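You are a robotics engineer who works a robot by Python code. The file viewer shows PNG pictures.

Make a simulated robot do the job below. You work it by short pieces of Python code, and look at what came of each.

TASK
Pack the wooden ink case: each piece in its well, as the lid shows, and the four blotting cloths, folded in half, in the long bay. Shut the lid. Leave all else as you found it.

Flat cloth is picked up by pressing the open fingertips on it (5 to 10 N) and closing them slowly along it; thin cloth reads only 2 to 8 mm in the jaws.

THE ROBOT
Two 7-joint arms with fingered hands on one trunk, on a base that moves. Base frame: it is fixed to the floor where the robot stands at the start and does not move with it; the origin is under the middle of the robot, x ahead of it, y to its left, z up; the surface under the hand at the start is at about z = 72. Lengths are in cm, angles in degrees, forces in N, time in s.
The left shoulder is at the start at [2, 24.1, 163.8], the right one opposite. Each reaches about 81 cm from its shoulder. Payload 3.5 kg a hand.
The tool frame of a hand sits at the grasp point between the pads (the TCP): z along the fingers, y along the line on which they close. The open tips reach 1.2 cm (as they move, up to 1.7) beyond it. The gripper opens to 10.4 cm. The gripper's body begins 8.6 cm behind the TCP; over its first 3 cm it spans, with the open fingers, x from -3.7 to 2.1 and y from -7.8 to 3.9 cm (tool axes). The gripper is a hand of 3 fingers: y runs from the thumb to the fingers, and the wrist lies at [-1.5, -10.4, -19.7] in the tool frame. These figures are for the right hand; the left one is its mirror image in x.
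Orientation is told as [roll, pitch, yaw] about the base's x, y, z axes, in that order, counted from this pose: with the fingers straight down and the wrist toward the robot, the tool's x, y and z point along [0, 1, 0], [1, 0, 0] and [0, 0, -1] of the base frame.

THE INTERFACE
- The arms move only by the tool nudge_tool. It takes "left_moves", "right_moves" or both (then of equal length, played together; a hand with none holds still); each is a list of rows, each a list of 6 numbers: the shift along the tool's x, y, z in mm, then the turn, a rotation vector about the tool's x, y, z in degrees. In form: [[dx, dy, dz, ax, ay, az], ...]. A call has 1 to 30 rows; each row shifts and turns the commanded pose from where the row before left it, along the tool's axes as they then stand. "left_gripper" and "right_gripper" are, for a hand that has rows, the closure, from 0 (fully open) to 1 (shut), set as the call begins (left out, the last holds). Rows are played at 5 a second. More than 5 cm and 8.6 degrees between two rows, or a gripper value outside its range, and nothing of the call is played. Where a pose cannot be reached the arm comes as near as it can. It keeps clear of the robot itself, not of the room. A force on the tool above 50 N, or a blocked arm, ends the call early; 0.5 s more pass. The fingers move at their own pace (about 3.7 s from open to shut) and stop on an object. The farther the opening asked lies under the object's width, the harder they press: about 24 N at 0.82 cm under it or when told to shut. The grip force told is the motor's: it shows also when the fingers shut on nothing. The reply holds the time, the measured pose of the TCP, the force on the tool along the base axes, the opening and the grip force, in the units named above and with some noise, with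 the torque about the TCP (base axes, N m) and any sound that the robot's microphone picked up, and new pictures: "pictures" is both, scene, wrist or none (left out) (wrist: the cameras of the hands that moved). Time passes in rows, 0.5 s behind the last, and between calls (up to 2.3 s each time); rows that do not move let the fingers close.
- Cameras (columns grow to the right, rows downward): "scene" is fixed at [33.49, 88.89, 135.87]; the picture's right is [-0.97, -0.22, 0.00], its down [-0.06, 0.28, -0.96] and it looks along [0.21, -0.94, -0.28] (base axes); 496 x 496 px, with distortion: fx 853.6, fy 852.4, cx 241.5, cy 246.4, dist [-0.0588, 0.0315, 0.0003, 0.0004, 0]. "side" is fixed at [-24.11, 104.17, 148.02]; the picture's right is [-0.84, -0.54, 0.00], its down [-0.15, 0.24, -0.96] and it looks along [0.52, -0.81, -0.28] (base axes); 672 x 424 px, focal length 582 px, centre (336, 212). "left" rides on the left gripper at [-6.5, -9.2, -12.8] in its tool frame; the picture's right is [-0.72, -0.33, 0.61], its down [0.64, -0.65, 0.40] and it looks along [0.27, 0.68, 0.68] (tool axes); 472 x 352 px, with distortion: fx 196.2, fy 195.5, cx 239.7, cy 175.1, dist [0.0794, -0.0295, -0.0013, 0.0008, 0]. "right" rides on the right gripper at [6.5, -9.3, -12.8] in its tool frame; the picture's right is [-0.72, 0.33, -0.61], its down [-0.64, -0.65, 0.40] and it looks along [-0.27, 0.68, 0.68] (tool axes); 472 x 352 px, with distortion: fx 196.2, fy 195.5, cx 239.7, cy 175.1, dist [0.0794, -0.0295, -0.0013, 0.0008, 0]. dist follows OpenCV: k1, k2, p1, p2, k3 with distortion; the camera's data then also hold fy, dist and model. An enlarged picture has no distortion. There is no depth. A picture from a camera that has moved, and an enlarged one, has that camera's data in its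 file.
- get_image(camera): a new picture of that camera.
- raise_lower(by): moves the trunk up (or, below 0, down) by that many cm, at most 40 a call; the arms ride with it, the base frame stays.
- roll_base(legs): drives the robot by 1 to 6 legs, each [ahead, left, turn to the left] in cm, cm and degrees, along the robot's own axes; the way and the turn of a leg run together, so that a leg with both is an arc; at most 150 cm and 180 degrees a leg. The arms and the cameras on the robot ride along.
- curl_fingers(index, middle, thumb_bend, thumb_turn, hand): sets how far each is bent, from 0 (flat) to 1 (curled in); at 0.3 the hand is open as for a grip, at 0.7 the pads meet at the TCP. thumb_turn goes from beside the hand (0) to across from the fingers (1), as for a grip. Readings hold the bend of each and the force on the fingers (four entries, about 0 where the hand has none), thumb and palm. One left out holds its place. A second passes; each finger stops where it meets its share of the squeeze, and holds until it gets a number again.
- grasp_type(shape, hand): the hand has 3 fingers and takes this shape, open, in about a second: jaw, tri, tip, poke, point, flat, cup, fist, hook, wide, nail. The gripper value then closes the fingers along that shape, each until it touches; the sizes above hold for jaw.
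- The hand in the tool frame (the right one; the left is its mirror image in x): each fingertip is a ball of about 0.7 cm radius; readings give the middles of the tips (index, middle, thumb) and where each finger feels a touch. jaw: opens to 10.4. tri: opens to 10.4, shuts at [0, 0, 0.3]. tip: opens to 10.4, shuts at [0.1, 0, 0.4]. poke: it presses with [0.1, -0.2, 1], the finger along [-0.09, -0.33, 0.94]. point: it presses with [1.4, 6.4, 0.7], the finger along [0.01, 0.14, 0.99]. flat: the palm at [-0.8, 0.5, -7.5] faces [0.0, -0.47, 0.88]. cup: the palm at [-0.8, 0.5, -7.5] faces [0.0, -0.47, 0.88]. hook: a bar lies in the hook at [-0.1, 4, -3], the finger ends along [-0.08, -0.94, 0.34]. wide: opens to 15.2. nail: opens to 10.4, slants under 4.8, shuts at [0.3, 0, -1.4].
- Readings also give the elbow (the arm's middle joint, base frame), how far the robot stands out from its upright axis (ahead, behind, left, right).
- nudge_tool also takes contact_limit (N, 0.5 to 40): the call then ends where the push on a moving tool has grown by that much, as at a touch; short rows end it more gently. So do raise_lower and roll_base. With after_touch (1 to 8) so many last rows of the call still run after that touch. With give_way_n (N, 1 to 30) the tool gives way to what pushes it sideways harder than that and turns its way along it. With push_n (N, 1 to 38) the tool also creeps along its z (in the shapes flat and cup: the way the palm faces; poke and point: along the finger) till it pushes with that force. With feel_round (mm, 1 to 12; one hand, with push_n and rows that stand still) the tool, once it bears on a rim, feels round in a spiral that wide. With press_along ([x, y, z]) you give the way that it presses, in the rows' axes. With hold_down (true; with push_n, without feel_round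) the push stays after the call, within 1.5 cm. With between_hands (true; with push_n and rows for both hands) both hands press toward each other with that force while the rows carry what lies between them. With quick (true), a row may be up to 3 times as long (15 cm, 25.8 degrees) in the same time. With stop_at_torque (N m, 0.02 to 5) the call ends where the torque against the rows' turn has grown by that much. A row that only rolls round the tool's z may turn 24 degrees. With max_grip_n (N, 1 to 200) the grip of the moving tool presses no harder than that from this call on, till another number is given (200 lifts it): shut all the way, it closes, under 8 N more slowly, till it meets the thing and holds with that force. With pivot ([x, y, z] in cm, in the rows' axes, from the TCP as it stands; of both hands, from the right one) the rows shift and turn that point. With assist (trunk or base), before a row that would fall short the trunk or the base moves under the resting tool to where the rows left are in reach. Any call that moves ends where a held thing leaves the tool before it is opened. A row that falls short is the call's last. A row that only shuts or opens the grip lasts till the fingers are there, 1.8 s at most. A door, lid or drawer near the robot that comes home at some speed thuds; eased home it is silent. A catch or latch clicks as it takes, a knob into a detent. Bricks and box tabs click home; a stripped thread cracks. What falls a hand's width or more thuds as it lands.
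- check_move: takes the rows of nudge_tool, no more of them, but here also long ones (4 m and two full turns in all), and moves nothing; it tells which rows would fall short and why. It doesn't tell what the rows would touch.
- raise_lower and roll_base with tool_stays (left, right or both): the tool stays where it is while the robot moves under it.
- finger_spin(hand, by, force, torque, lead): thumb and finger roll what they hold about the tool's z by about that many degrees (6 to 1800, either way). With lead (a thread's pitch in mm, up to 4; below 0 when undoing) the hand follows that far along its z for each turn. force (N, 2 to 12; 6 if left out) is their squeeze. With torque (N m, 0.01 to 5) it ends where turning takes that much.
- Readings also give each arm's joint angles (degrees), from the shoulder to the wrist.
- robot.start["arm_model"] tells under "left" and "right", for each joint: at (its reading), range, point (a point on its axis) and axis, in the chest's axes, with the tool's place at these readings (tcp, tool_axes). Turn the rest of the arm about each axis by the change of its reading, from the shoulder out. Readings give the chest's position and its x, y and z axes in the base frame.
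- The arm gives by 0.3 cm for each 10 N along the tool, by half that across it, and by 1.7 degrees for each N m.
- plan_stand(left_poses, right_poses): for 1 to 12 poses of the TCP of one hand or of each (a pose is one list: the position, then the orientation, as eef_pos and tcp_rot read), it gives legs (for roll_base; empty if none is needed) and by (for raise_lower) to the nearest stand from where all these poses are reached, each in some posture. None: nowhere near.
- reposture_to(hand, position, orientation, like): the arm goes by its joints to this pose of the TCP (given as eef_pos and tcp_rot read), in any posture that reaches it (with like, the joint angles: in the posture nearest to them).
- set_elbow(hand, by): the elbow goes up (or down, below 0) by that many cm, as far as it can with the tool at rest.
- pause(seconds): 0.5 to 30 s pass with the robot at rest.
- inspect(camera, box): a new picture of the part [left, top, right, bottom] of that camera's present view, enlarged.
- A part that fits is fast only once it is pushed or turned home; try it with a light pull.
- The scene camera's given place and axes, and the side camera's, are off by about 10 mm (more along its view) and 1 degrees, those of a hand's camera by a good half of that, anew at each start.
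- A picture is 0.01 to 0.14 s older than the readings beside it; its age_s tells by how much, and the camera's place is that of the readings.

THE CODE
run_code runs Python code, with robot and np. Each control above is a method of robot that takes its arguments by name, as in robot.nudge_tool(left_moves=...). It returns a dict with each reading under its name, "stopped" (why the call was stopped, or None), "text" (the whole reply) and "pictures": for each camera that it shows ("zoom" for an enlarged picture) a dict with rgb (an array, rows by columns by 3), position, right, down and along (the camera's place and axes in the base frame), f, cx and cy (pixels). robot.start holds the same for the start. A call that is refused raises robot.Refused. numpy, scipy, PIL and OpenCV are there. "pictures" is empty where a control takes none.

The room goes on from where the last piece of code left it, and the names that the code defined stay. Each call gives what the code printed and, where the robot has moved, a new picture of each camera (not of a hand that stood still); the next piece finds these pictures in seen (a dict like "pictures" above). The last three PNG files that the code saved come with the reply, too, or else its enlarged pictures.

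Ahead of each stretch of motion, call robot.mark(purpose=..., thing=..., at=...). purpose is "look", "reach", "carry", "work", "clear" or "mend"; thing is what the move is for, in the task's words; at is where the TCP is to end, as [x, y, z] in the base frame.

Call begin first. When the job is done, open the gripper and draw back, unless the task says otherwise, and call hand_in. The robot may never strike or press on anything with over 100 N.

Request:
begin()

```text
The code runs in /workdir/runs/start0.
time: 0.0
left_eef_pos: [43.07, 11.59, 113.62]
left_tcp_rot: [-0.1, 0.0, 0.0]
left_ft_force: [0.0, 0.0, 0.0]
left_ft_torque: [0.0, 0.0, 0.0]
left_gripper_width: 10.37
left_grip_force: 0.0
left_shape: jaw
left_bend: [0.3, 0.3, 0.3, 0.97]
left_finger forces: [0.0, 0.1, 0.1, 0.0, 0.1, 0.1]
left_fingertips: [[-0.65, 5.77, 0.31], [1.07, 5.94, 0.38], [0.03, -5.95, 0.23]]
left_joint angles: [10.6, 12.9, -37.2, 91.6, -7.0, -63.1, 41.9]
left_elbow: [9.7, 29.1, 135.0]
right_eef_pos: [41.26, -26.74, 107.98]
right_tcp_rot: [0.1, 0.0, 0.0]
right_ft_force: [0.0, 0.0, 0.0]
right_ft_torque: [0.0, 0.0, 0.0]
right_gripper_width: 10.37
right_grip_force: 0.0
right_shape: jaw
right_bend: [0.3, 0.3, 0.3, 0.97]
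right_finger forces: [0.0, 0.0, 0.0, 0.0, 0.0, 0.1]
right_fingertips: [[0.64, 5.79, 0.26], [-1.09, 5.95, 0.46], [-0.07, -5.93, 0.23]]
right_joint angles: [-2.0, 14.5, -8.8, 85.8, 7.8, -45.2, 10.5]
right_elbow: [3.8, -31.2, 134.4]
trunk travel left (down, up): [-73.3, 2.2]
robot x, y, heading: [0.15, 0.15, -0.3]
stands out: [51.0, 24.0, 36.0, 37.0]
chest position: [-0.0, 0.0, 163.85]
chest axes: [[1.0, 0.0, 0.0001], [0.0, 1.0, 0.0], [-0.0001, 0.0, 1.0]]
at 0 s; pictures: scene, right, left, side
```

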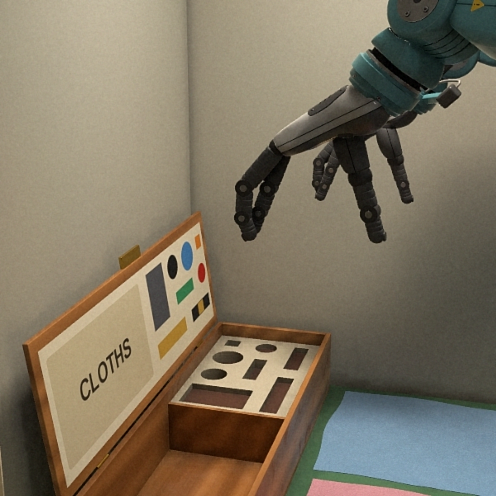

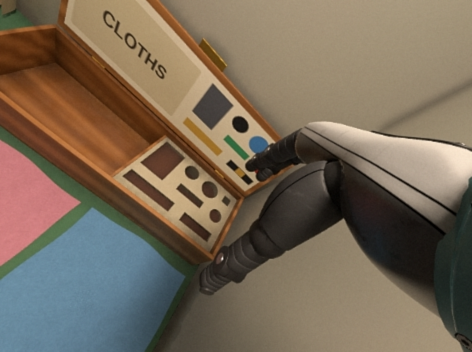

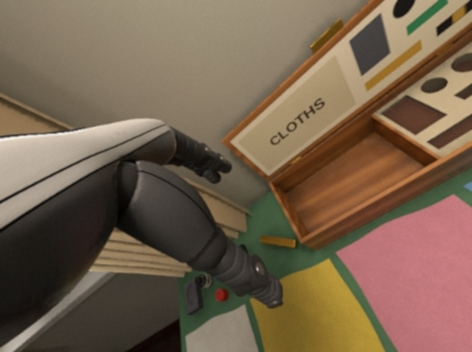

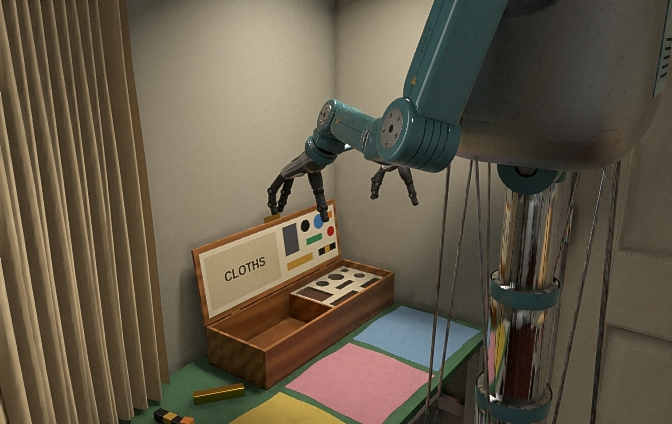

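```python
import numpy as np, cv2, json
from PIL import Image
print(robot.start.keys())
print(robot.start['arm_model'])
for k,v in robot.start['pictures'].items():
    print(k,{a:(b if a!='rgb' else b.shape) for a,b in v.items()})
def save(p,name,s=1):
    im=p['rgb'] if isinstance(p,dict) else p
    im=Image.fromarray(np.asarray(im).astype(np.uint8))
    if s!=1: im=im.resize((int(im.width*s),int(im.height*s)),Image.LANCZOS)
    im.save(name)
r=robot.inspect(camera='scene',box=[130,190,350,430]); z=r['pictures']['zoom']; print({a:(b if a!='rgb' else b.shape) for a,b in z.items()}); save(z,'a.png')
r=robot.inspect(camera='left',box=[160,200,330,352]); z2=r['pictures']['zoom']; save(z2,'b.png')
r=robot.inspect(camera='side',box=[120,300,320,424]); z3=r['pictures']['zoom']; save(z3,'c.png')
```

```text
dict_keys(['stopped', 'text', 'time', 'left_eef_pos', 'left_tcp_rot', 'left_ft_force', 'left_ft_torque', 'left_gripper_width', 'left_grip_force', 'left_shape', 'left_bend', 'left_finger forces', 'left_fingertips', 'left_joint angles', 'left_elbow', 'right_eef_pos', 'right_tcp_rot', 'right_ft_force', 'right_ft_torque', 'right_gripper_width', 'right_grip_force', 'right_shape', 'right_bend', 'right_finger forces', 'right_fingertips', 'right_joint angles', 'right_elbow', 'trunk travel left (down, up)', 'robot x, y, heading', 'stands out', 'chest position', 'chest axes', 'pictures', 'arm_model'])
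{'left': {'at': [10.56, 12.93, -37.19, 91.59, -6.98, -63.13, 41.9], 'range': [[-66.0, 170.0], [-23.0, 147.0], [-147.0, 147.0], [2.0, 144.0], [-164.0, 164.0], [-115.0, 115.0], [-172.0, 172.0]], 'point': [[2.0, 17.35, 0.0], [2.0, 24.05, 0.0], [3.62, 26.08, -8.67], [9.71, 29.11, -28.86], [17.44, 24.4, -31.26], [32.63, 13.13, -30.51], [35.94, 13.12, -34.9]], 'axis': [[0.0, -1.0, 0.0], [0.9831, 0.0, 0.1833], [-0.1787, -0.2237, 0.9581], [-0.5616, -0.7764, -0.286], [-0.8026, 0.5952, -0.0397], [-0.533, -0.7455, -0.4002], [-0.6016, 0.0013, 0.7988]], 'slides': [False, False, False, False, False, False, False], 'tcp': [43.07, 11.59, -50.23], 'tool_axes': [[-0.0006, 1.0, -0.002], [1.0, 0.0006, -0.0003], [-0.0003, -0.002, -1.0]]}, 'right': {'at': [-2.0, 14.46, -8.84, 85.81, 7.8, -45.18, 10.52], 'range': [[-66.0, 170.0], [-23.0, 147.0], [-147.0, 147.0], [2.0, 144.0], [-164.0, 164.0], [-115.0, 115.0], [-172.0, 172.0]], 'point': [[2.0, -17.35, 0.0], [2.0, -24.05, 0.0], [1.69, -26.31, -8.76], [3.81, -31.15, -29.4], [12.25, -30.74, -33.43], [30.82, -28.28, -36.15], [34.13, -28.27, -40.54]], 'axis': [[0.0, -1.0, 0.0], [-0.9994, 0.0, 0.035], [-0.0339, -0.2497, -0.9677], [0.1622, -0.9568, 0.2412], [0.9811, 0.1302, -0.1434], [0.1463, -0.9832, 0.1087], [0.6015, 0.0012, -0.7989]], 'slides': [False, False, False, False, False, False, False], 'tcp': [41.26, -26.74, -55.87], 'tool_axes': [[-0.0005, 1.0, 0.0011], [1.0, 0.0005, -0.0004], [-0.0004, 0.0011, -1.0]]}}
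scene {'position': array([ 33.49,  88.89, 135.87]), 'right': array([-0.975 , -0.2222,  0.    ]), 'down': array([-0.063 ,  0.2763, -0.959 ]), 'along': array([ 0.2131, -0.935 , -0.2834]), 'f': 853.6, 'cx': 241.5, 'cy': 246.4, 'fy': 852.4, 'dist': array([-0.0588,  0.0315,  0.0003,  0.0004,  0.    ]), 'model': 'radial', 'age_s': 0.046, 'rgb': (496, 496, 3)}
right {'position': array([ 32.01, -20.28, 120.73]), 'right': array([ 0.3271, -0.7199,  0.6121]), 'down': array([-0.6524, -0.6407, -0.4049]), 'along': array([ 0.6838, -0.2669, -0.6792]), 'f': 196.2, 'cx': 239.7, 'cy': 175.1, 'fy': 195.5, 'dist': array([ 0.0794, -0.0295, -0.0013,  0.0008,  0.    ]), 'model': 'radial', 'age_s': 0.034, 'rgb': (352, 472, 3)}
left {'position': array([ 33.84,   5.21, 126.49]), 'right': array([-0.3257, -0.7206, -0.6121]), 'down': array([-0.6534,  0.6394, -0.4052]), 'along': array([ 0.6834,  0.268 , -0.6791]), 'f': 196.2, 'cx': 239.7, 'cy': 175.1, 'fy': 195.5, 'dist': array([ 0.0794, -0.0295, -0.0013,  0.0008,  0.    ]), 'model': 'radial', 'age_s': 0.05, 'rgb': (352, 472, 3)}
side {'position': array([-24.11, 104.17, 148.02]), 'right': array([-0.8427, -0.5385,  0.    ]), 'down': array([-0.1525,  0.2387, -0.959 ]), 'along': array([ 0.5164, -0.8081, -0.2832]), 'f': 582.5, 'cx': 336.0, 'cy': 212.0, 'age_s': 0.103, 'rgb': (424, 672, 3)}
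{'position': array([ 33.49,  88.89, 135.87]), 'right': array([-0.975 , -0.2222,  0.    ]), 'down': array([-0.063 ,  0.2763, -0.959 ]), 'along': array([ 0.2131, -0.935 , -0.2834]), 'f': 1756.3, 'cx': 251.1, 'cy': 116.3, 'age_s': 0.046, 'rgb': (496, 496, 3)}
at 0 s; pictures: a.png, b.png, c.png
```

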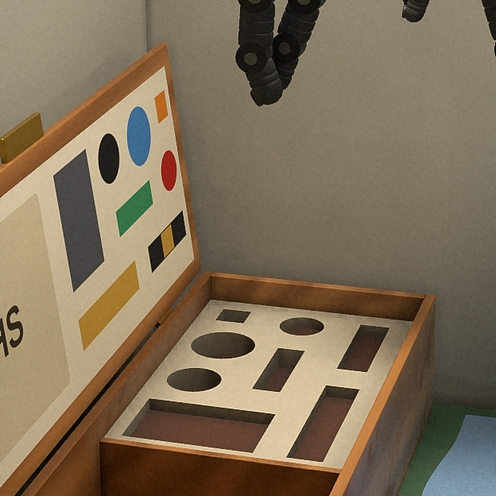

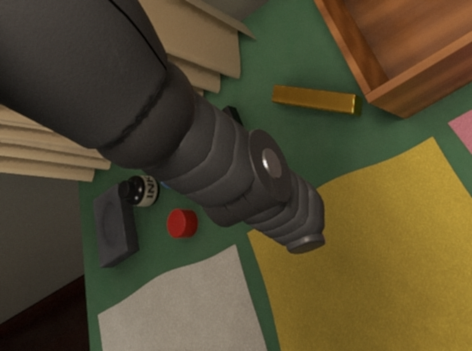

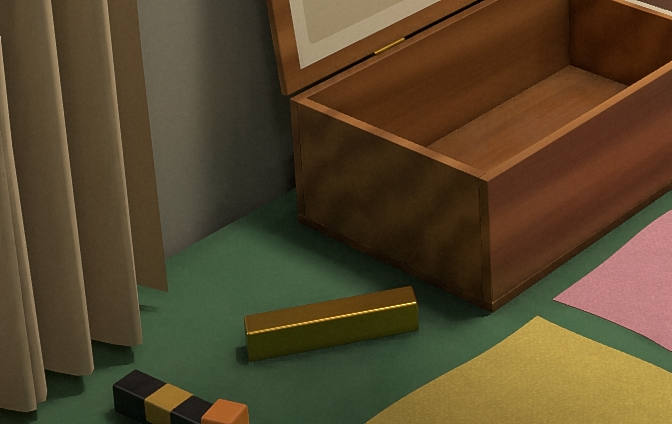

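```python
def Kd(p):
    K=np.array([[p['f'],0,p['cx']],[0,p.get('fy',p['f']),p['cy']],[0,0,1.]])
    d=np.array(p.get('dist',np.zeros(5)),float)
    return K,d
def camR(p):
    R=np.array([p['right'],p['down'],p['along']],float)
    U,_,Vt=np.linalg.svd(R); return U@Vt
def proj(p,X):
    X=np.asarray(X,float); sh=X.shape[:-1]
    Xc=(X.reshape(-1,3)-p['position'])@camR(p).T
    K,d=Kd(p)
    z=Xc[:,2]; x=Xc[:,0]/z; y=Xc[:,1]/z
    r2=x*x+y*y
    k=1+d[0]*r2+d[1]*r2**2+d[4]*r2**3
    xd=x*k+2*d[2]*x*y+d[3]*(r2+2*x*x); yd=y*k+d[2]*(r2+2*y*y)+2*d[3]*x*y
    uv=np.stack([K[0,0]*xd+K[0,2],K[1,1]*yd+K[1,2]],-1)
    uv[(z<=0)|(r2>3.2)]=-1000
    return uv.reshape(*sh,2)
def ray(p,uv):
    K,d=Kd(p)
    n=cv2.undistortPointsIter(np.array([[uv]],float),K,d,None,None,(cv2.TERM_CRITERIA_COUNT|cv2.TERM_CRITERIA_EPS,100,1e-9))[0,0]
    v=np.array([n[0],n[1],1.])@camR(p)
    return v/np.linalg.norm(v)
def onz(p,uv,z):
    v=ray(p,uv); return p['position']+v*(z-p['position'][2])/v[2]
def tri(*obs):
    A=np.zeros((3,3));b=np.zeros(3)
    for p,uv in obs:
        v=ray(p,uv);M=np.eye(3)-np.outer(v,v);A+=M;b+=M@p['position']
    X=np.linalg.solve(A,b)
    res=[float(np.linalg.norm((np.eye(3)-np.outer(ray(p,uv),ray(p,uv)))@(X-p['position']))) for p,uv in obs]
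    return X,np.round(res,2)
def top(p,z,xr,yr,s=8,grid=5,lab=True):
    # image: up = +x, left = +y
    xs=np.arange(xr[1],xr[0],-1/s); ys=np.arange(yr[1],yr[0],-1/s)
    X,Y=np.meshgrid(xs,ys,indexing='ij')
    uv=proj(p,np.stack([X,Y,np.full_like(X,z)],-1)).astype(np.float32)
    im=cv2.remap(np.asarray(p['rgb']).astype(np.uint8),uv[...,0],uv[...,1],cv2.INTER_CUBIC)
    im=np.ascontiguousarray(im)
    if grid:
        ov=im.copy()
        for x in np.arange(np.ceil(xr[0]/grid)*grid,xr[1],grid):
            r=int(round((xr[1]-x)*s)); cv2.line(ov,(0,r),(im.shape[1],r),(255,255,255),1)
        for y in np.arange(np.ceil(yr[0]/grid)*grid,yr[1],grid):
            c=int(round((yr[1]-y)*s)); cv2.line(ov,(c,0),(c,im.shape[0]),(255,255,255),1)
        im=cv2.addWeighted(ov,.25,im,.75,0)
        for x in np.arange(np.ceil(xr[0]/grid)*grid,xr[1],grid):
            r=int(round((xr[1]-x)*s)); cv2.putText(im,'%g'%x,(2,r-2),0,.4,(0,255,255),1)
        for y in np.arange(np.ceil(yr[0]/grid)*grid,yr[1],grid):
            c=int(round((yr[1]-y)*s)); cv2.putText(im,'%g'%y,(c+2,12),0,.4,(0,255,255),1)
    return im
S=robot.start['pictures']
save(top(S['left'],72,(10,90),(-50,80),8),'a.png')
save(top(S['right'],72,(10,90),(-70,60),8),'b.png')
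save(top(S['side'],72,(10,90),(-70,60),8),'c.png')
```

```text
at 0 s; pictures: a.png, b.png, c.png
```

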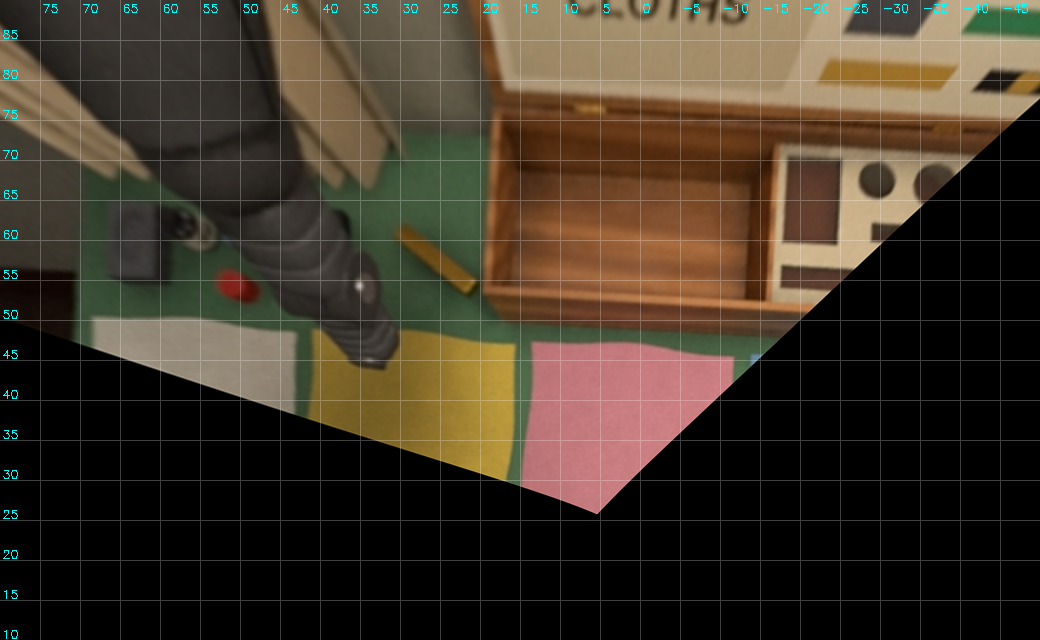

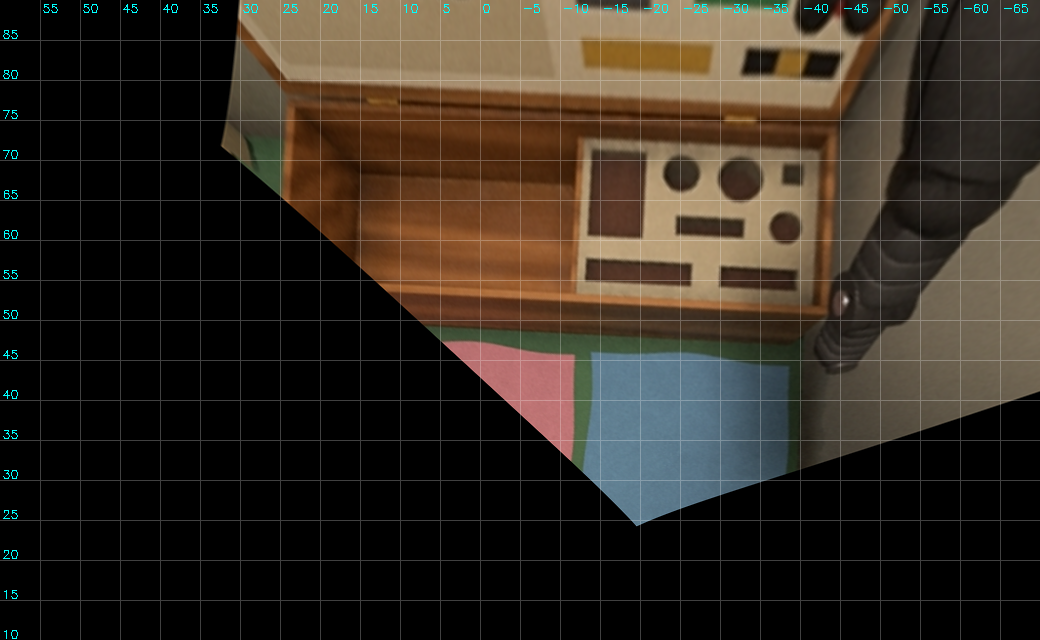

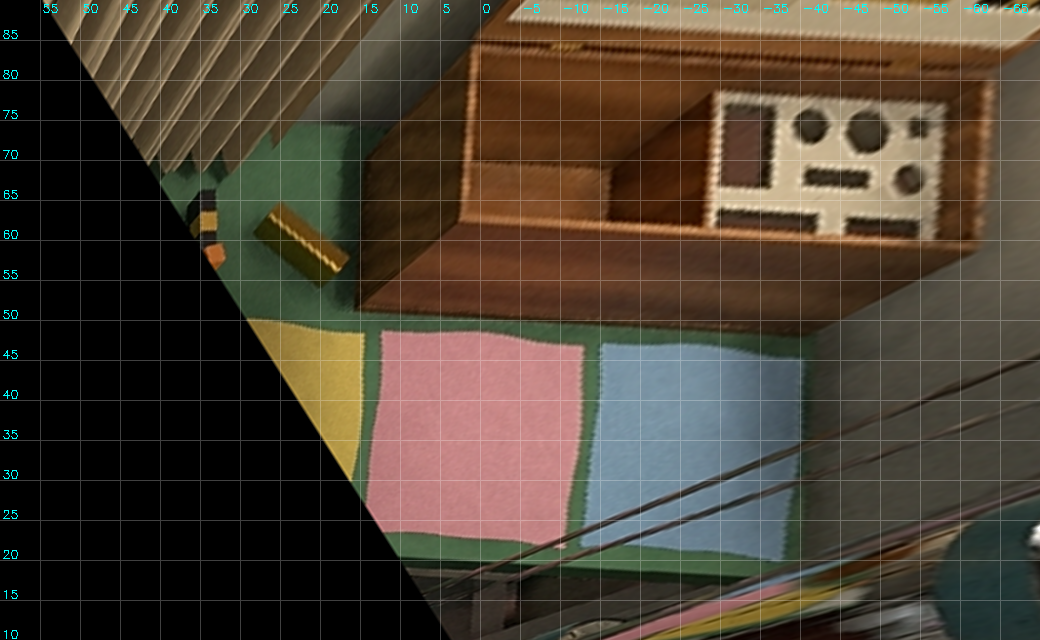

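```python
import pickle
def mosaic(cam,box=None,k=4,base=None):
    """undistorted pinhole picture, k times enlarged, of box (in base picture px)"""
    b=base or robot.get_image(camera=cam)['pictures'][cam]
    H,W=b['rgb'].shape[:2]
    if box is None: box=[0,0,W,H]
    l,t,r_,bt=box
    tw,th=W/k,H/k
    nx=max(1,int(np.ceil((r_-l-tw)/(tw*0.85)))+1); ny=max(1,int(np.ceil((bt-t-th)/(th*0.85)))+1)
    F=b['f']*k
    # extent in the undistorted plane
    K,d=Kd(b)
    cs=np.array([[[l,t]],[[r_,t]],[[l,bt]],[[r_,bt]],[[(l+r_)/2,t]],[[(l+r_)/2,bt]],[[l,(t+bt)/2]],[[r_,(t+bt)/2]]],float)
    n=cv2.undistortPoints(cs,K,d)[:,0]
    x0,y0=n.min(0);x1,y1=n.max(0)
    OW,OH=int((x1-x0)*F),int((y1-y0)*F)
    out=dict(position=np.array(b['position']),right=b['right'],down=b['down'],along=b['along'],f=F,cx=-x0*F,cy=-y0*F)
    acc=np.zeros((OH,OW,3),np.float32);wt=np.zeros((OH,OW),np.float32)
    for i in range(nx):
        for j in range(ny):
            a=l+(r_-l-tw)*i/max(1,nx-1); c=t+(bt-t-th)*j/max(1,ny-1)
            a=min(max(a,0),W-tw);c=min(max(c,0),H-th)
            z=robot.inspect(camera=cam,box=[int(a),int(c),int(a+tw),int(c+th)])['pictures']['zoom']
            Kz=Kd(z)[0];Ko=Kd(out)[0]
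            Hm=Ko@camR(out)@camR(z).T@np.linalg.inv(Kz)
            zi=np.asarray(z['rgb']).astype(np.float32)
            hh,ww=zi.shape[:2]
            w=np.minimum.outer(np.minimum(np.arange(hh)+.1,hh-.9-np.arange(hh)),np.minimum(np.arange(ww)+.1,ww-.9-np.arange(ww))).astype(np.float32)
            wi=cv2.warpPerspective(w,Hm,(OW,OH))
            acc+=cv2.warpPerspective(zi,Hm,(OW,OH),flags=cv2.INTER_CUBIC,borderMode=cv2.BORDER_REPLICATE)*wi[...,None];wt+=wi
    out['rgb']=np.clip(acc/np.maximum(wt,1e-6)[...,None],0,255).astype(np.uint8)
    out['cam']=cam
    return out
import time
t=time.time()
M={}
M['scene0']=mosaic('scene',[0,180,496,496],k=4)
M['side0']=mosaic('side',[100,180,500,424],k=5)
print(time.time()-t,M['scene0']['rgb'].shape,M['side0']['rgb'].shape)
save(M['scene0'],'a.png');save(M['side0'],'b.png')
```

```text
14.869362831115723 (1276, 2002, 3) (1220, 2000, 3)
at 0 s; pictures: b.png
```

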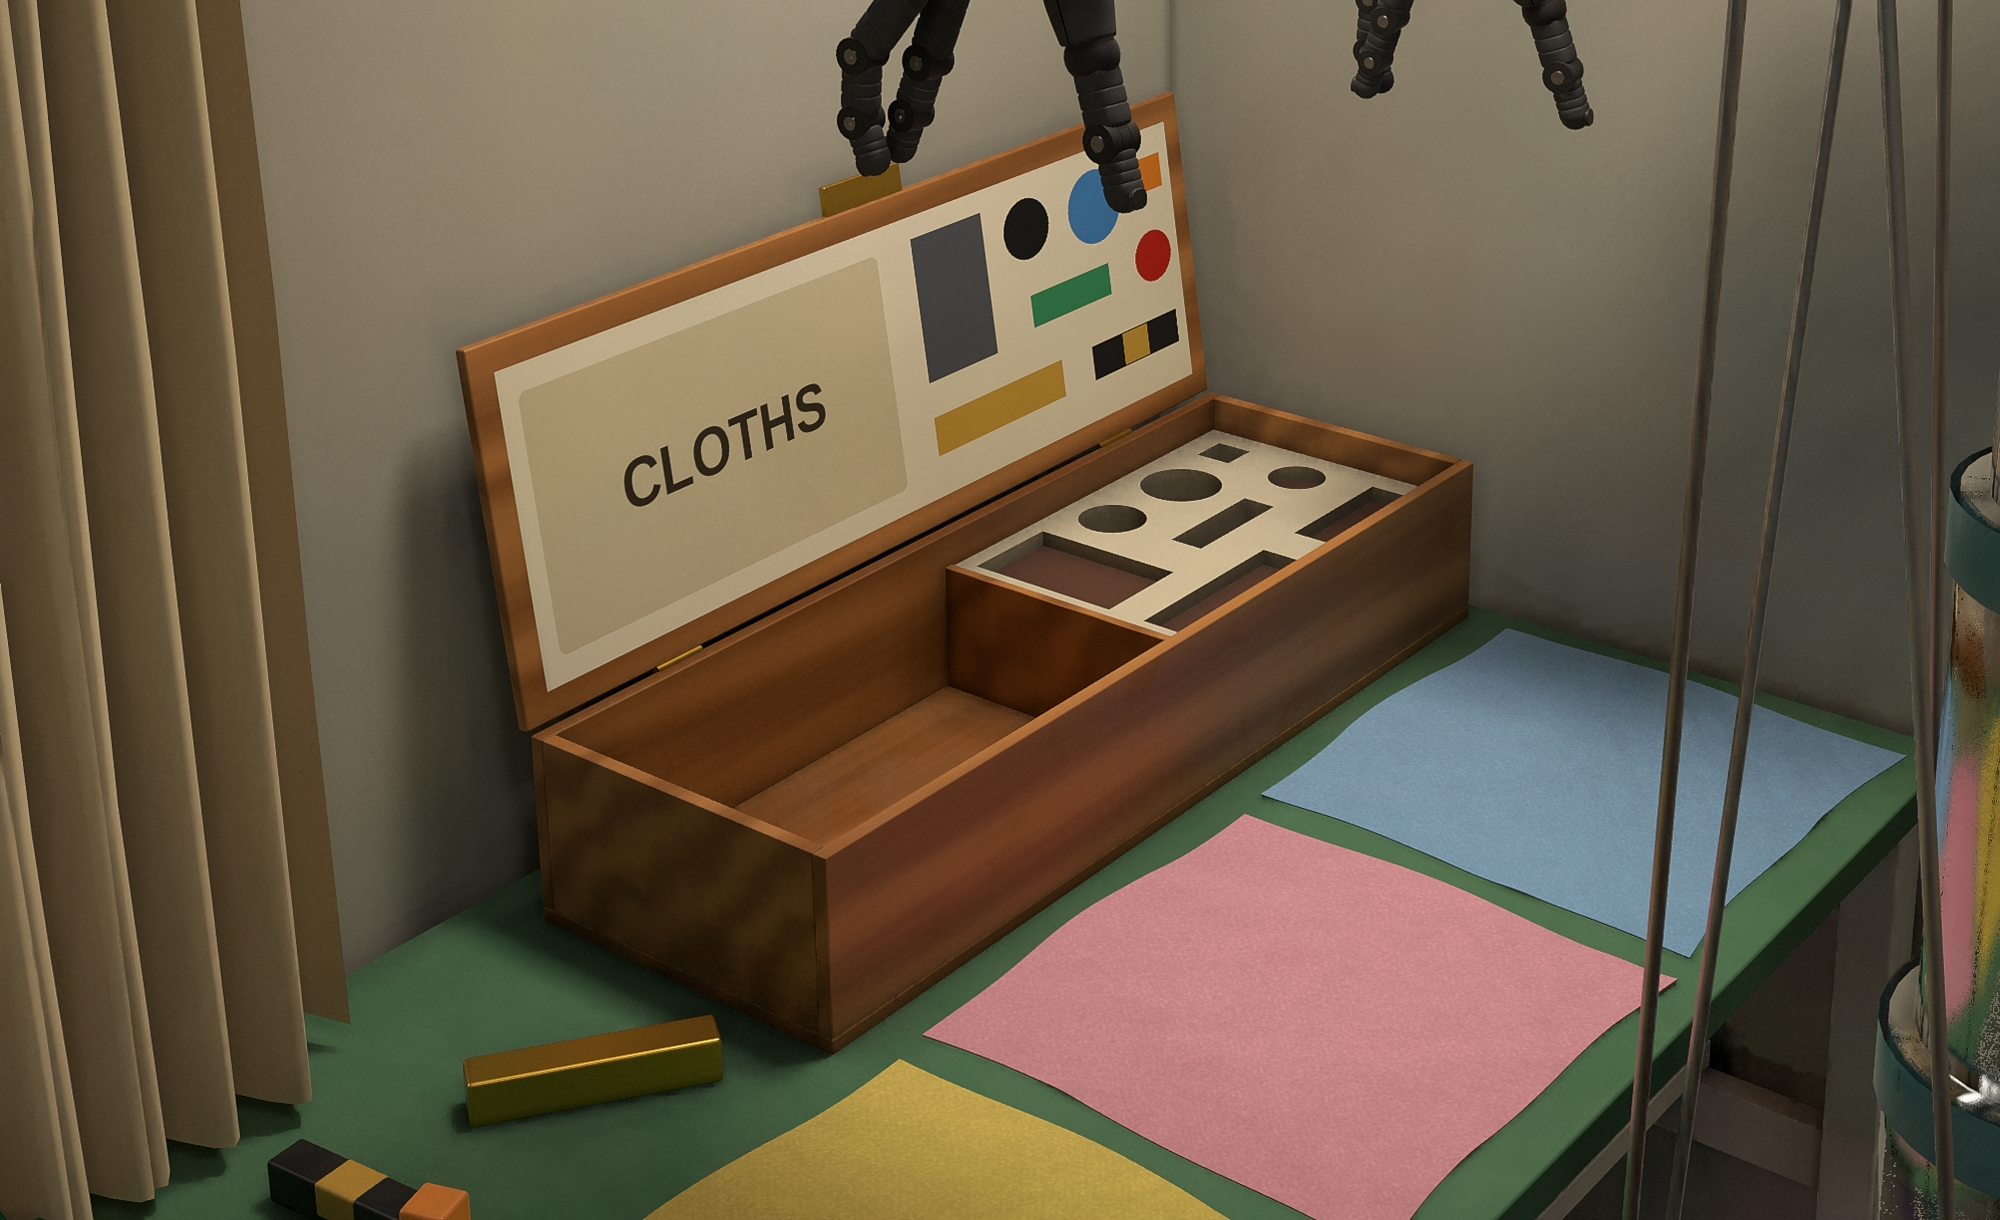

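```python
M['right0']=mosaic('right',[0,0,300,352],k=4)
M['left0']=mosaic('left',[150,0,472,352],k=4)
for k in M: print(k,M[k]['rgb'].shape); Image.fromarray(M[k]['rgb']).save(k+'.jpg',quality=92)
import os; print(os.getcwd())
```

```text
scene0 (1276, 2002, 3)
side0 (1220, 2000, 3)
right0 (1370, 1173, 3)
left0 (1357, 1248, 3)
/workdir/runs/start0
at 0 s; pictures: 072_zoom.png, 073_zoom.png, 074_zoom.png
```

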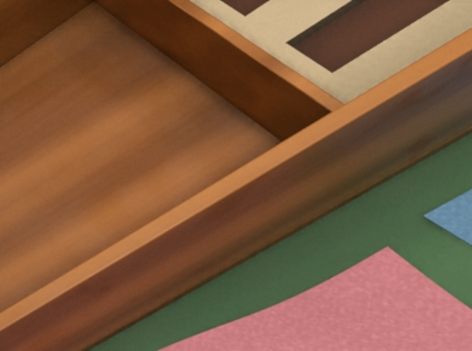

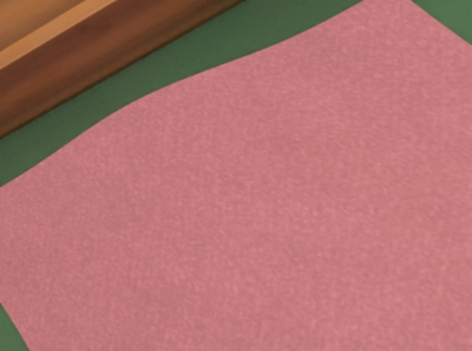

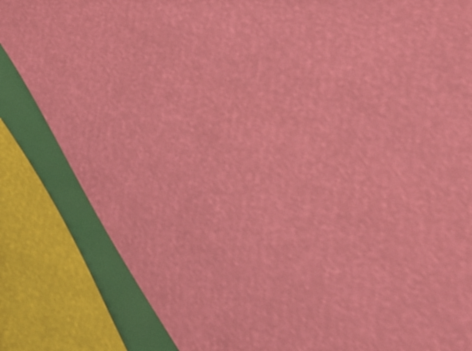

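View /workdir/runs/start0/right0.jpg

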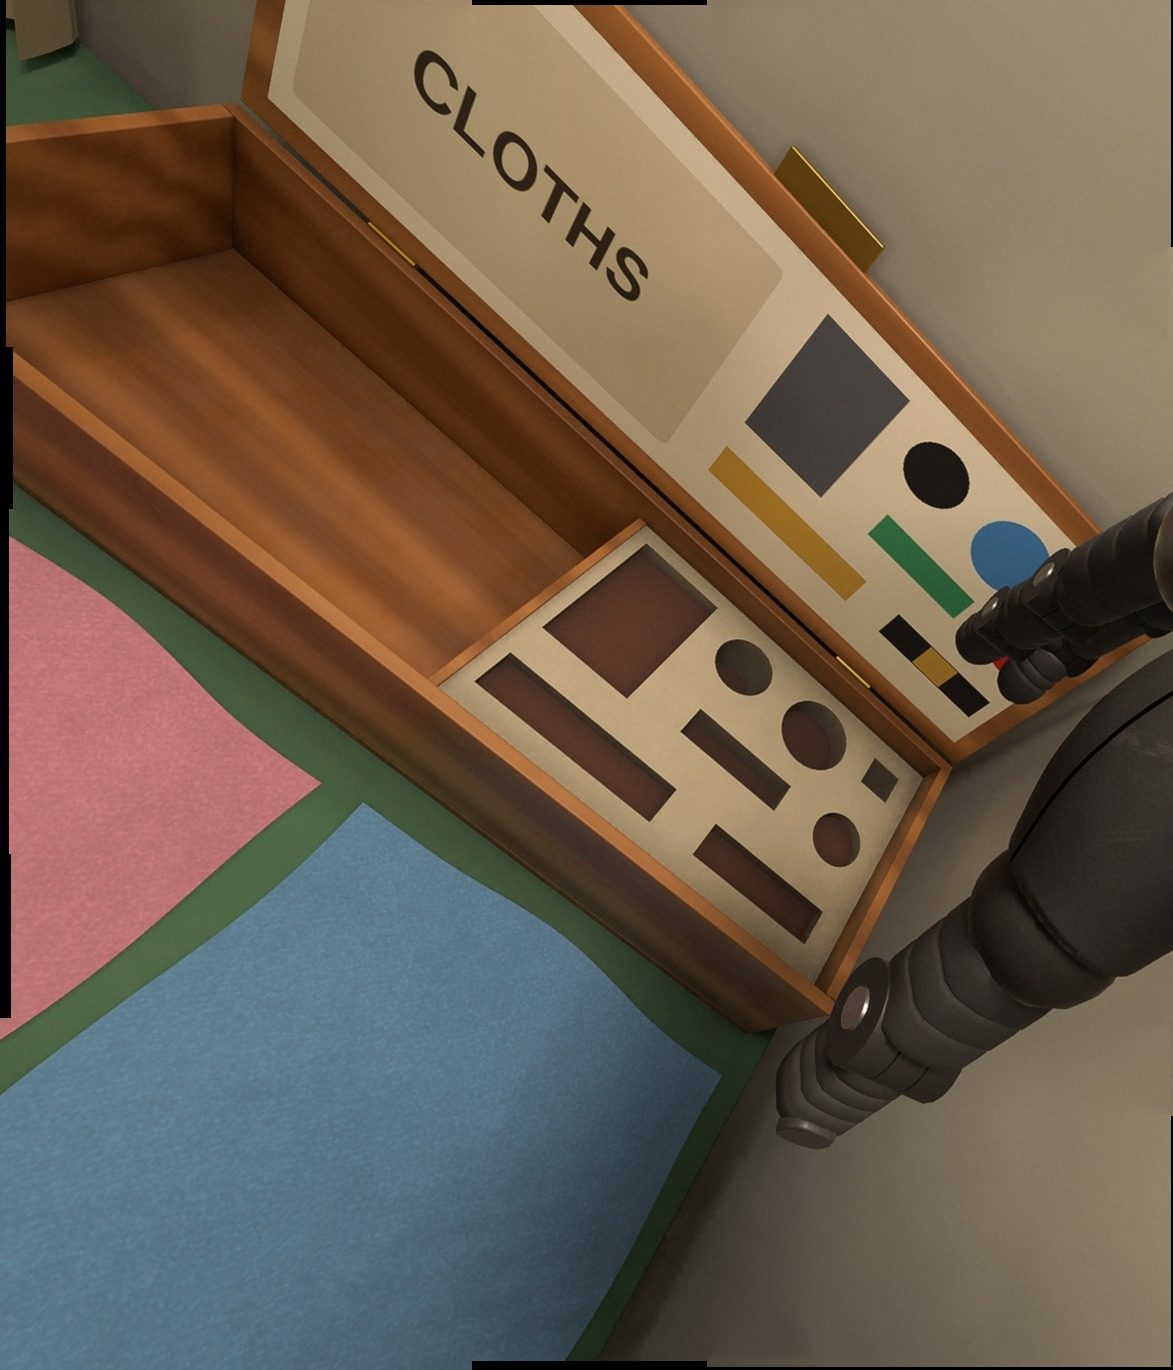

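View /workdir/runs/start0/left0.jpg

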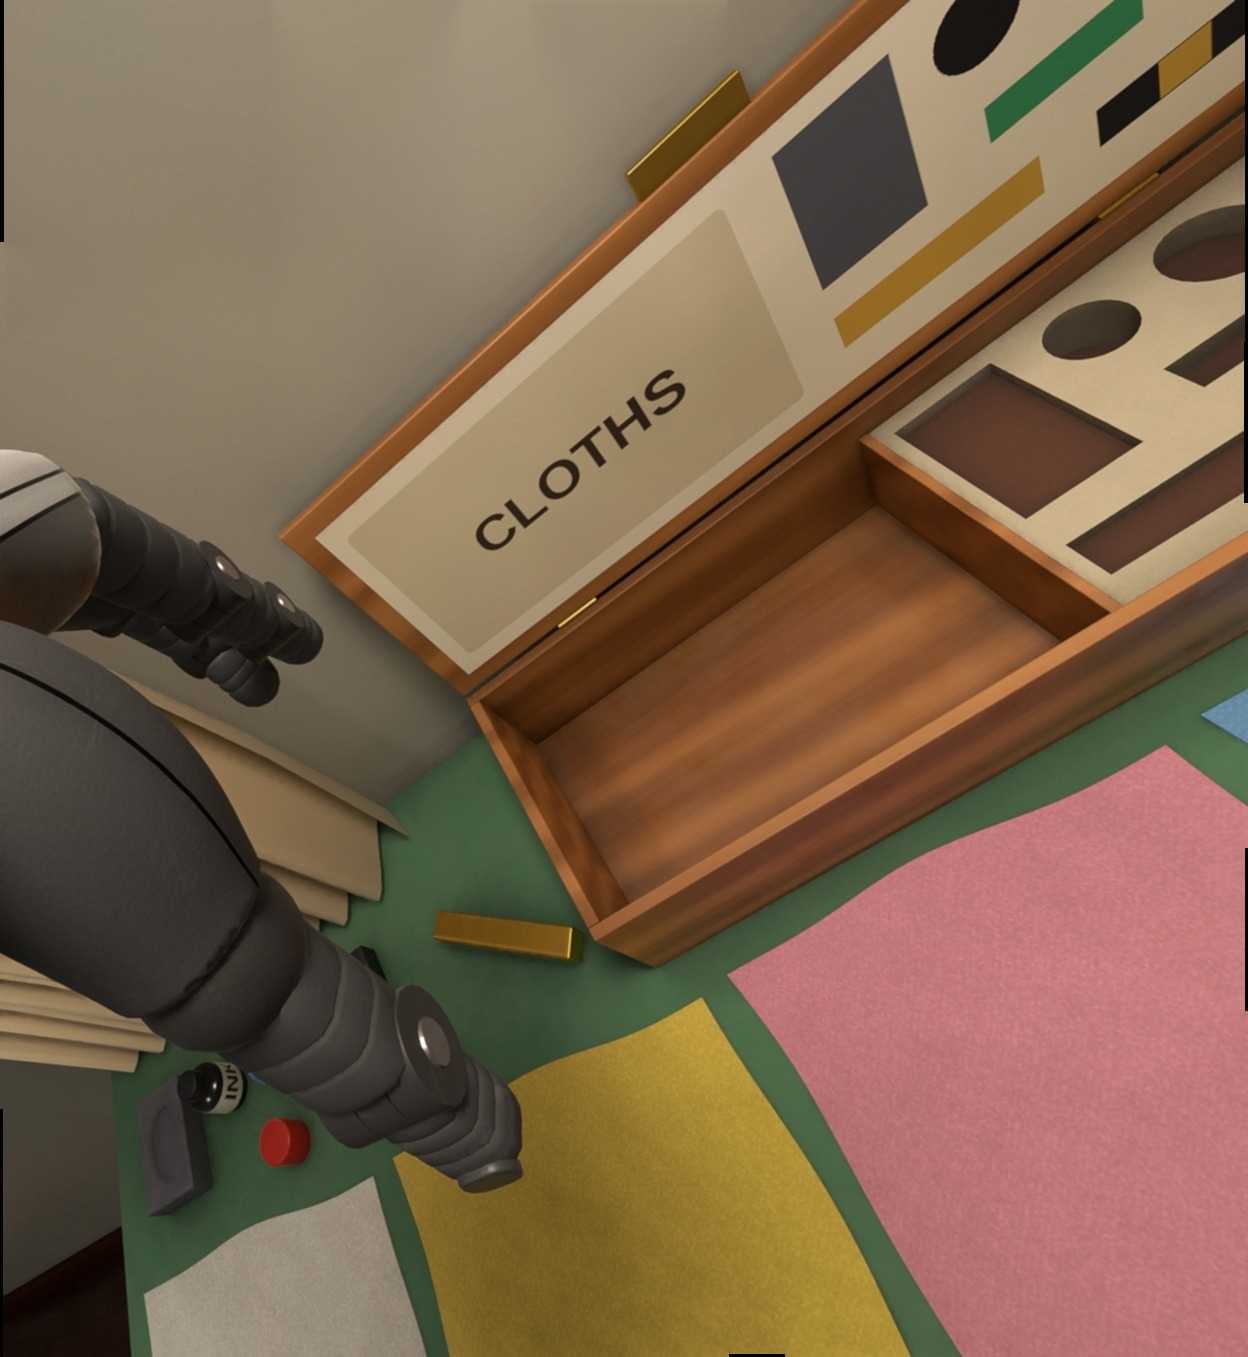

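View /workdir/runs/start0/scene0.jpg

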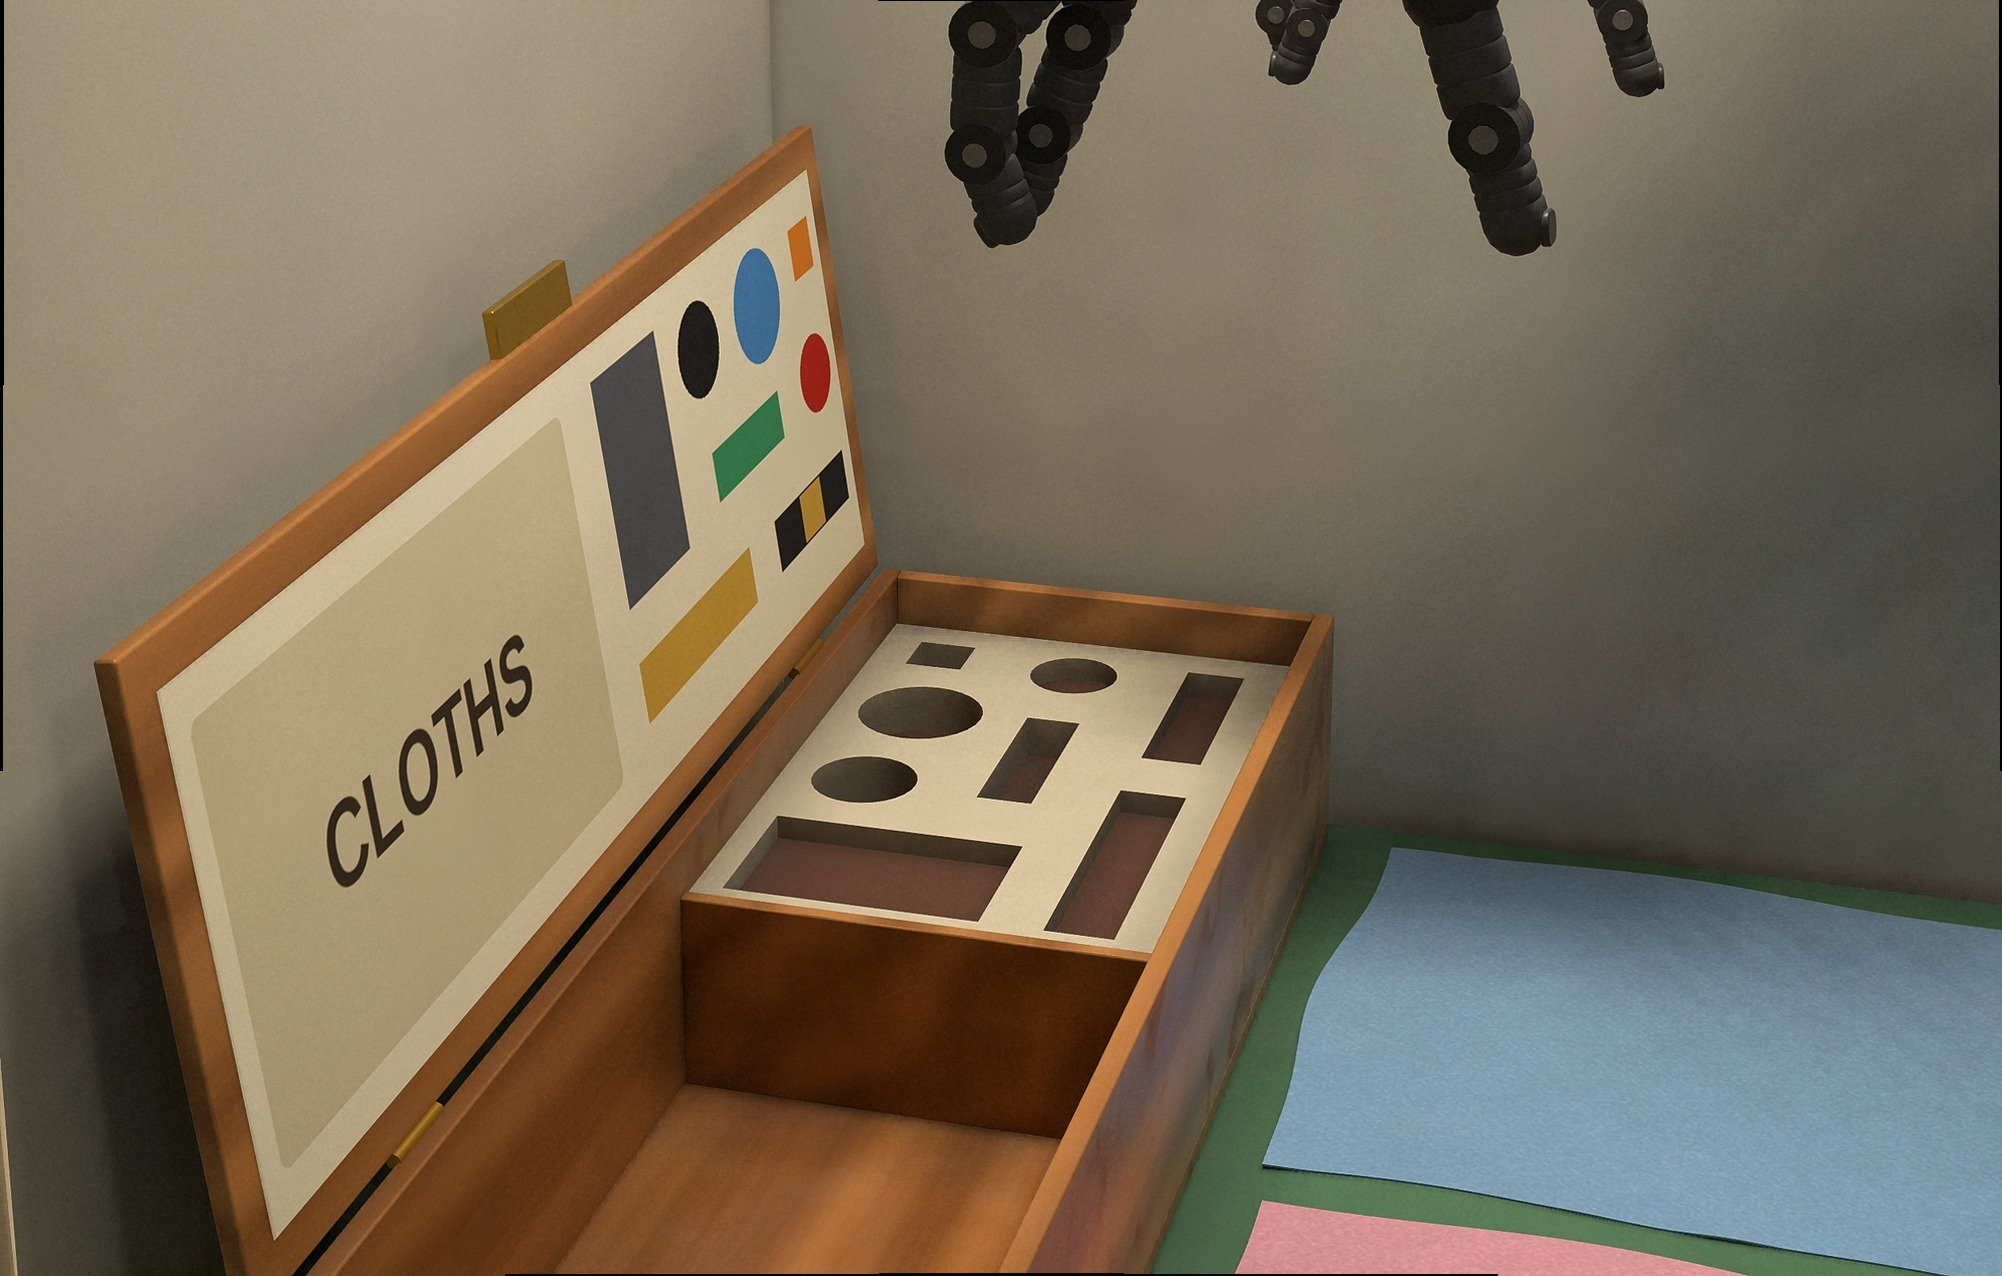

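```python
from scipy.optimize import least_squares
from scipy.spatial.transform import Rotation as Rot
OBS={}
def sub(p,uv,w=5):
    g=cv2.cvtColor(p['rgb'],cv2.COLOR_RGB2GRAY).astype(np.float32)
    c=np.array([[uv]],np.float32)
    cv2.cornerSubPix(g,c,(w,w),(-1,-1),(3,40,0.01))
    c=c[0,0].astype(float)
    return c if np.linalg.norm(c-np.array(uv))<3 else np.array(uv,float)
def addobs(key,d,refine=True):
    for n,uv in d.items():
        OBS[(key,n)]=sub(M[key],uv) if refine else np.array(uv,float)
addobs('right0',dict(A1=(647,544),A2=(717,608),A3=(627,698),A4=(543,627),B1=(511,653),B2=(676,789),B3=(650,821),B4=(475,682),C1=(701,709),C2=(790,786),C3=(774,810),C4=(681,731),D1=(716,824),D2=(822,911),D3=(804,943),D4=(693,854),E1=(876,758),E2=(898,778),E3=(885,802),E4=(861,781),L1=(828,314),L2=(910,401),L3=(821,497),L4=(745,422),P4=(267,97),P3=(956,741),pinkFR=(321,783),blueFL=(363,802),blueFR=(722,1076),G1=(727,446),G2=(866,581),G3=(846,600),G4=(709,470)))
addobs('left0',dict(A1=(897,436),A2=(991,364),A3=(1142,441),A4=(1026,518),B1=(1067,545),B4=(1111,574),C1=(1165,369),C4=(1204,387),L1=(772,157),L2=(888,54),L3=(928,204),L4=(823,290),P1=(315,538),P4=(469,674),pinkFR=(1166,745),blueFL=(1201,715),pinkFL=(727,974),yelFR=(702,997),G1=(834,319),G2=(1039,156),G3=(1045,192),G4=(845,348)))
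addobs('scene0',dict(A1=(724,888),A2=(777,816),A3=(1022,846),A4=(979,921),B1=(1044,930),B2=(1120,791),B3=(1186,798),B4=(1115,939),C1=(977,797),C2=(1029,718),C3=(1079,723),C4=(1032,803),D1=(1142,758),D2=(1189,673),D3=(1244,678),D4=(1200,764),E1=(906,663),E2=(921,642),E3=(975,647),E4=(961,669),L1=(590,383),L2=(654,331),L3=(690,548),L4=(630,610),P1=(157,692),P2=(806,170),P3=(864,545),P4=(274,1240),pinkFR=(1263,1201),blueFL=(1263,1164),blueFR=(1392,848),G1=(639,664),G2=(749,547),G3=(758,601),G4=(650,724)))
addobs('side0',dict(A1=(977,569),A2=(1043,533),A3=(1172,572),A4=(1109,609),B1=(1144,624),B2=(1267,550),B3=(1297,560),C1=(1172,540),C2=(1246,499),C3=(1273,506),C4=(1201,548),D1=(1296,533),D2=(1373,488),D3=(1402,495),E1=(1199,456),E2=(1222,443),E3=(1249,450),E4=(1227,463),L1=(910,239),L2=(980,213),L3=(998,352),L4=(930,383),P1=(494,373),P2=(1163,122),P3=(1192,373),P4=(548,691),pinkFR=(1246,814),blueFL=(1261,795),blueFR=(1507,629),pinkFL=(923,1034),yelFR=(899,1059),G1=(934,418),G2=(1062,360),G3=(1066,395),G4=(940,456)))
CAL={c:np.zeros(6) for c in ['left','right','scene','side']}
def fix(p,cam=None,cal=None):
    cam=cam or p['cam']; c=CAL[cam] if cal is None else cal
    R=camR(p); q=dict(p)
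    R2=Rot.from_rotvec(np.radians(c[3:])).as_matrix().T@R
    q['position']=np.array(p['position'])+c[:3]@R
    q['right'],q['down'],q['along']=R2
    return q
PT={}; KNOWN={}
PLANES={'tray':lambda n:n[0] in 'ABCDE' and len(n)==2,'table':lambda n:n[:3] in('pin','blu','yel','whi')}
def BA(verbose=True,posesig=(0.04,0.05)):
    names=sorted({n for _,n in OBS}); keys=sorted({k for k,_ in OBS})
    names=[n for n in names if sum((k,n) in OBS for k in keys)>=2 or n in KNOWN]
    cams=list(CAL)
    X0=[]
    for n in names:
        if n in KNOWN: X0.append(KNOWN[n][0])
        elif n in PT: X0.append(PT[n])
        else: X0.append(tri(*[(fix(M[k]),OBS[(k,n)]) for k in keys if (k,n) in OBS])[0])
    hk=[k for k in keys if M[k]['cam'] in('left','right')]
    x0=np.concatenate([np.concatenate([CAL[c] for c in cams]),[79,72],np.zeros(6*len(hk)),np.ravel(X0)])
    o=26+6*len(hk)
    idx={k:[i for i,n in enumerate(names) if (k,n) in OBS] for k in keys}
    uv={k:np.array([OBS[(k,names[i])] for i in idx[k]]) for k in keys}
    def res(x,det=False):
        X=x[o:].reshape(-1,3);r=[];D={}
        for k in keys:
            if not idx[k]: continue
            c=x[6*cams.index(M[k]['cam']):][:6].copy()
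            if k in hk: c=c+x[26+6*hk.index(k):][:6]
            e=(proj(fix(M[k],cal=c),X[idx[k]])-uv[k]); D[k]=e
            r.append(e.ravel()/0.7)
        for i,c in enumerate(cams):
            s=(0.35,0.4) if c in('left','right') else (0.8,0.7)
            r+= [x[6*i:6*i+3]/s[0],x[6*i+3:6*i+6]/s[1]]
        for j in range(len(hk)):
            r+=[x[26+6*j:][:3]/posesig[0],x[26+6*j+3:][:3]/posesig[1]]
        for i,n in enumerate(names):
            if PLANES['tray'](n): r.append([(X[i,2]-x[24])/0.02])
            if PLANES['table'](n): r.append([(X[i,2]-x[25])/0.1])
            if n in KNOWN: r.append((X[i]-KNOWN[n][0])/KNOWN[n][1])
        return D if det else np.concatenate(r)
    s=least_squares(res,x0,loss='soft_l1',f_scale=2.5,max_nfev=30,x_scale='jac')
    for i,c in enumerate(cams): CAL[c]=s.x[6*i:6*i+6]
    for i,n in enumerate(names): PT[n]=s.x[o:].reshape(-1,3)[i]
    global DEV
    DEV={k:s.x[26+6*j:][:6] for j,k in enumerate(hk)}
    if verbose:
        D=res(s.x,True)
        for k in D: 
            e=np.linalg.norm(D[k],axis=1);print(k,len(e),'rms %.2f'%np.sqrt((e**2).mean()),[(names[idx[k][i]],round(e[i],1)) for i in range(len(e)) if e[i]>2], DEV.get(k,np.zeros(0)).round(2))
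        try: sd=np.sqrt(np.diag(np.linalg.inv(s.jac.T@s.jac)))
        except Exception: sd=np.zeros(len(s.x))
        for i,c in enumerate(cams): print(c,CAL[c].round(2),'+-',sd[6*i:6*i+6].round(2))
        print('tray z, table z',s.x[24:26].round(2),sd[24:26].round(2), 'A1 sd',sd[o:o+3].round(2))
    return s
np.set_printoptions(suppress=True,precision=2,linewidth=160)
s=BA()
for n in PT: print(n,PT[n])
```

```text
left0 22 rms 0.92 [('A1', np.float64(4.2))] [ 0.   -0.    0.01  0.   -0.   -0.  ]
right0 33 rms 0.25 [] [ 0.   -0.   -0.01  0.    0.    0.01]
scene0 35 rms 0.40 [] []
side0 35 rms 1.35 [('A1', np.float64(2.8)), ('B1', np.float64(4.8)), ('B2', np.float64(3.1)), ('B3', np.float64(3.5)), ('E2', np.float64(2.5))] []
left [ 0.15 -0.02  0.53  0.34 -0.14 -0.06] +- [0.25 0.25 0.28 0.18 0.16 0.16]
right [ 0.14 -0.17 -0.54  0.15  0.13  0.37] +- [0.27 0.27 0.3  0.19 0.18 0.16]
scene [ 0.33 -0.12  0.23 -0.62  0.23  0.31] +- [0.4  0.28 0.47 0.06 0.2  0.11]
side [ 0.51 -0.78 -0.11 -0.45 -0.24 -0.13] +- [0.47 0.32 0.62 0.08 0.2  0.11]
tray z, table z [80.05 72.28] [0.37 0.4 ] A1 sd [0.36 0.31 0.37]
A1 [ 65.49 -14.77  80.04]
A2 [ 65.17 -20.68  80.06]
A3 [ 55.9  -20.13  80.05]
A4 [ 56.24 -14.27  80.05]
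B1 [ 53.9  -14.14  80.04]
B2 [ 53.23 -25.43  80.05]
B3 [ 50.81 -25.24  80.06]
B4 [ 51.44 -13.99  80.05]
C1 [ 58.37 -23.73  80.05]
C2 [ 57.95 -30.98  80.05]
C3 [ 55.88 -30.84  80.05]
C4 [ 56.3  -23.6   80.05]
D1 [ 52.99 -28.34  80.05]
D2 [ 52.5  -36.58  80.05]
D3 [ 50.25 -36.42  80.05]
D4 [ 50.72 -28.18  80.05]
E1 [ 63.82 -35.08  80.05]
E2 [ 63.67 -37.36  80.05]
E3 [ 61.42 -37.16  80.05]
E4 [ 61.55 -34.92  80.05]
G1 [ 68.33 -14.94  88.24]
G2 [ 67.66 -26.26  88.24]
G3 [ 67.35 -26.25  86.05]
G4 [ 68.01 -14.92  86.06]
L1 [ 69.75 -15.04  98.38]
L2 [ 69.41 -20.95  98.38]
L3 [ 68.26 -20.87  90.25]
L4 [ 68.6  -14.96  90.25]
P1 [71.58 14.1  99.65]
P2 [ 68.55 -38.44  99.61]
P3 [ 66.33 -38.34  83.74]
P4 [69.37 14.23 83.8 ]
blueFL [ 46.17 -13.58  72.33]
blueFR [ 44.3  -38.5   72.22]
pinkFL [47.73 13.42 72.3 ]
pinkFR [ 45.87 -11.5   72.26]
yelFR [47.44 15.47 72.29]
at 0 s; pictures: none, as the robot has not moved
```

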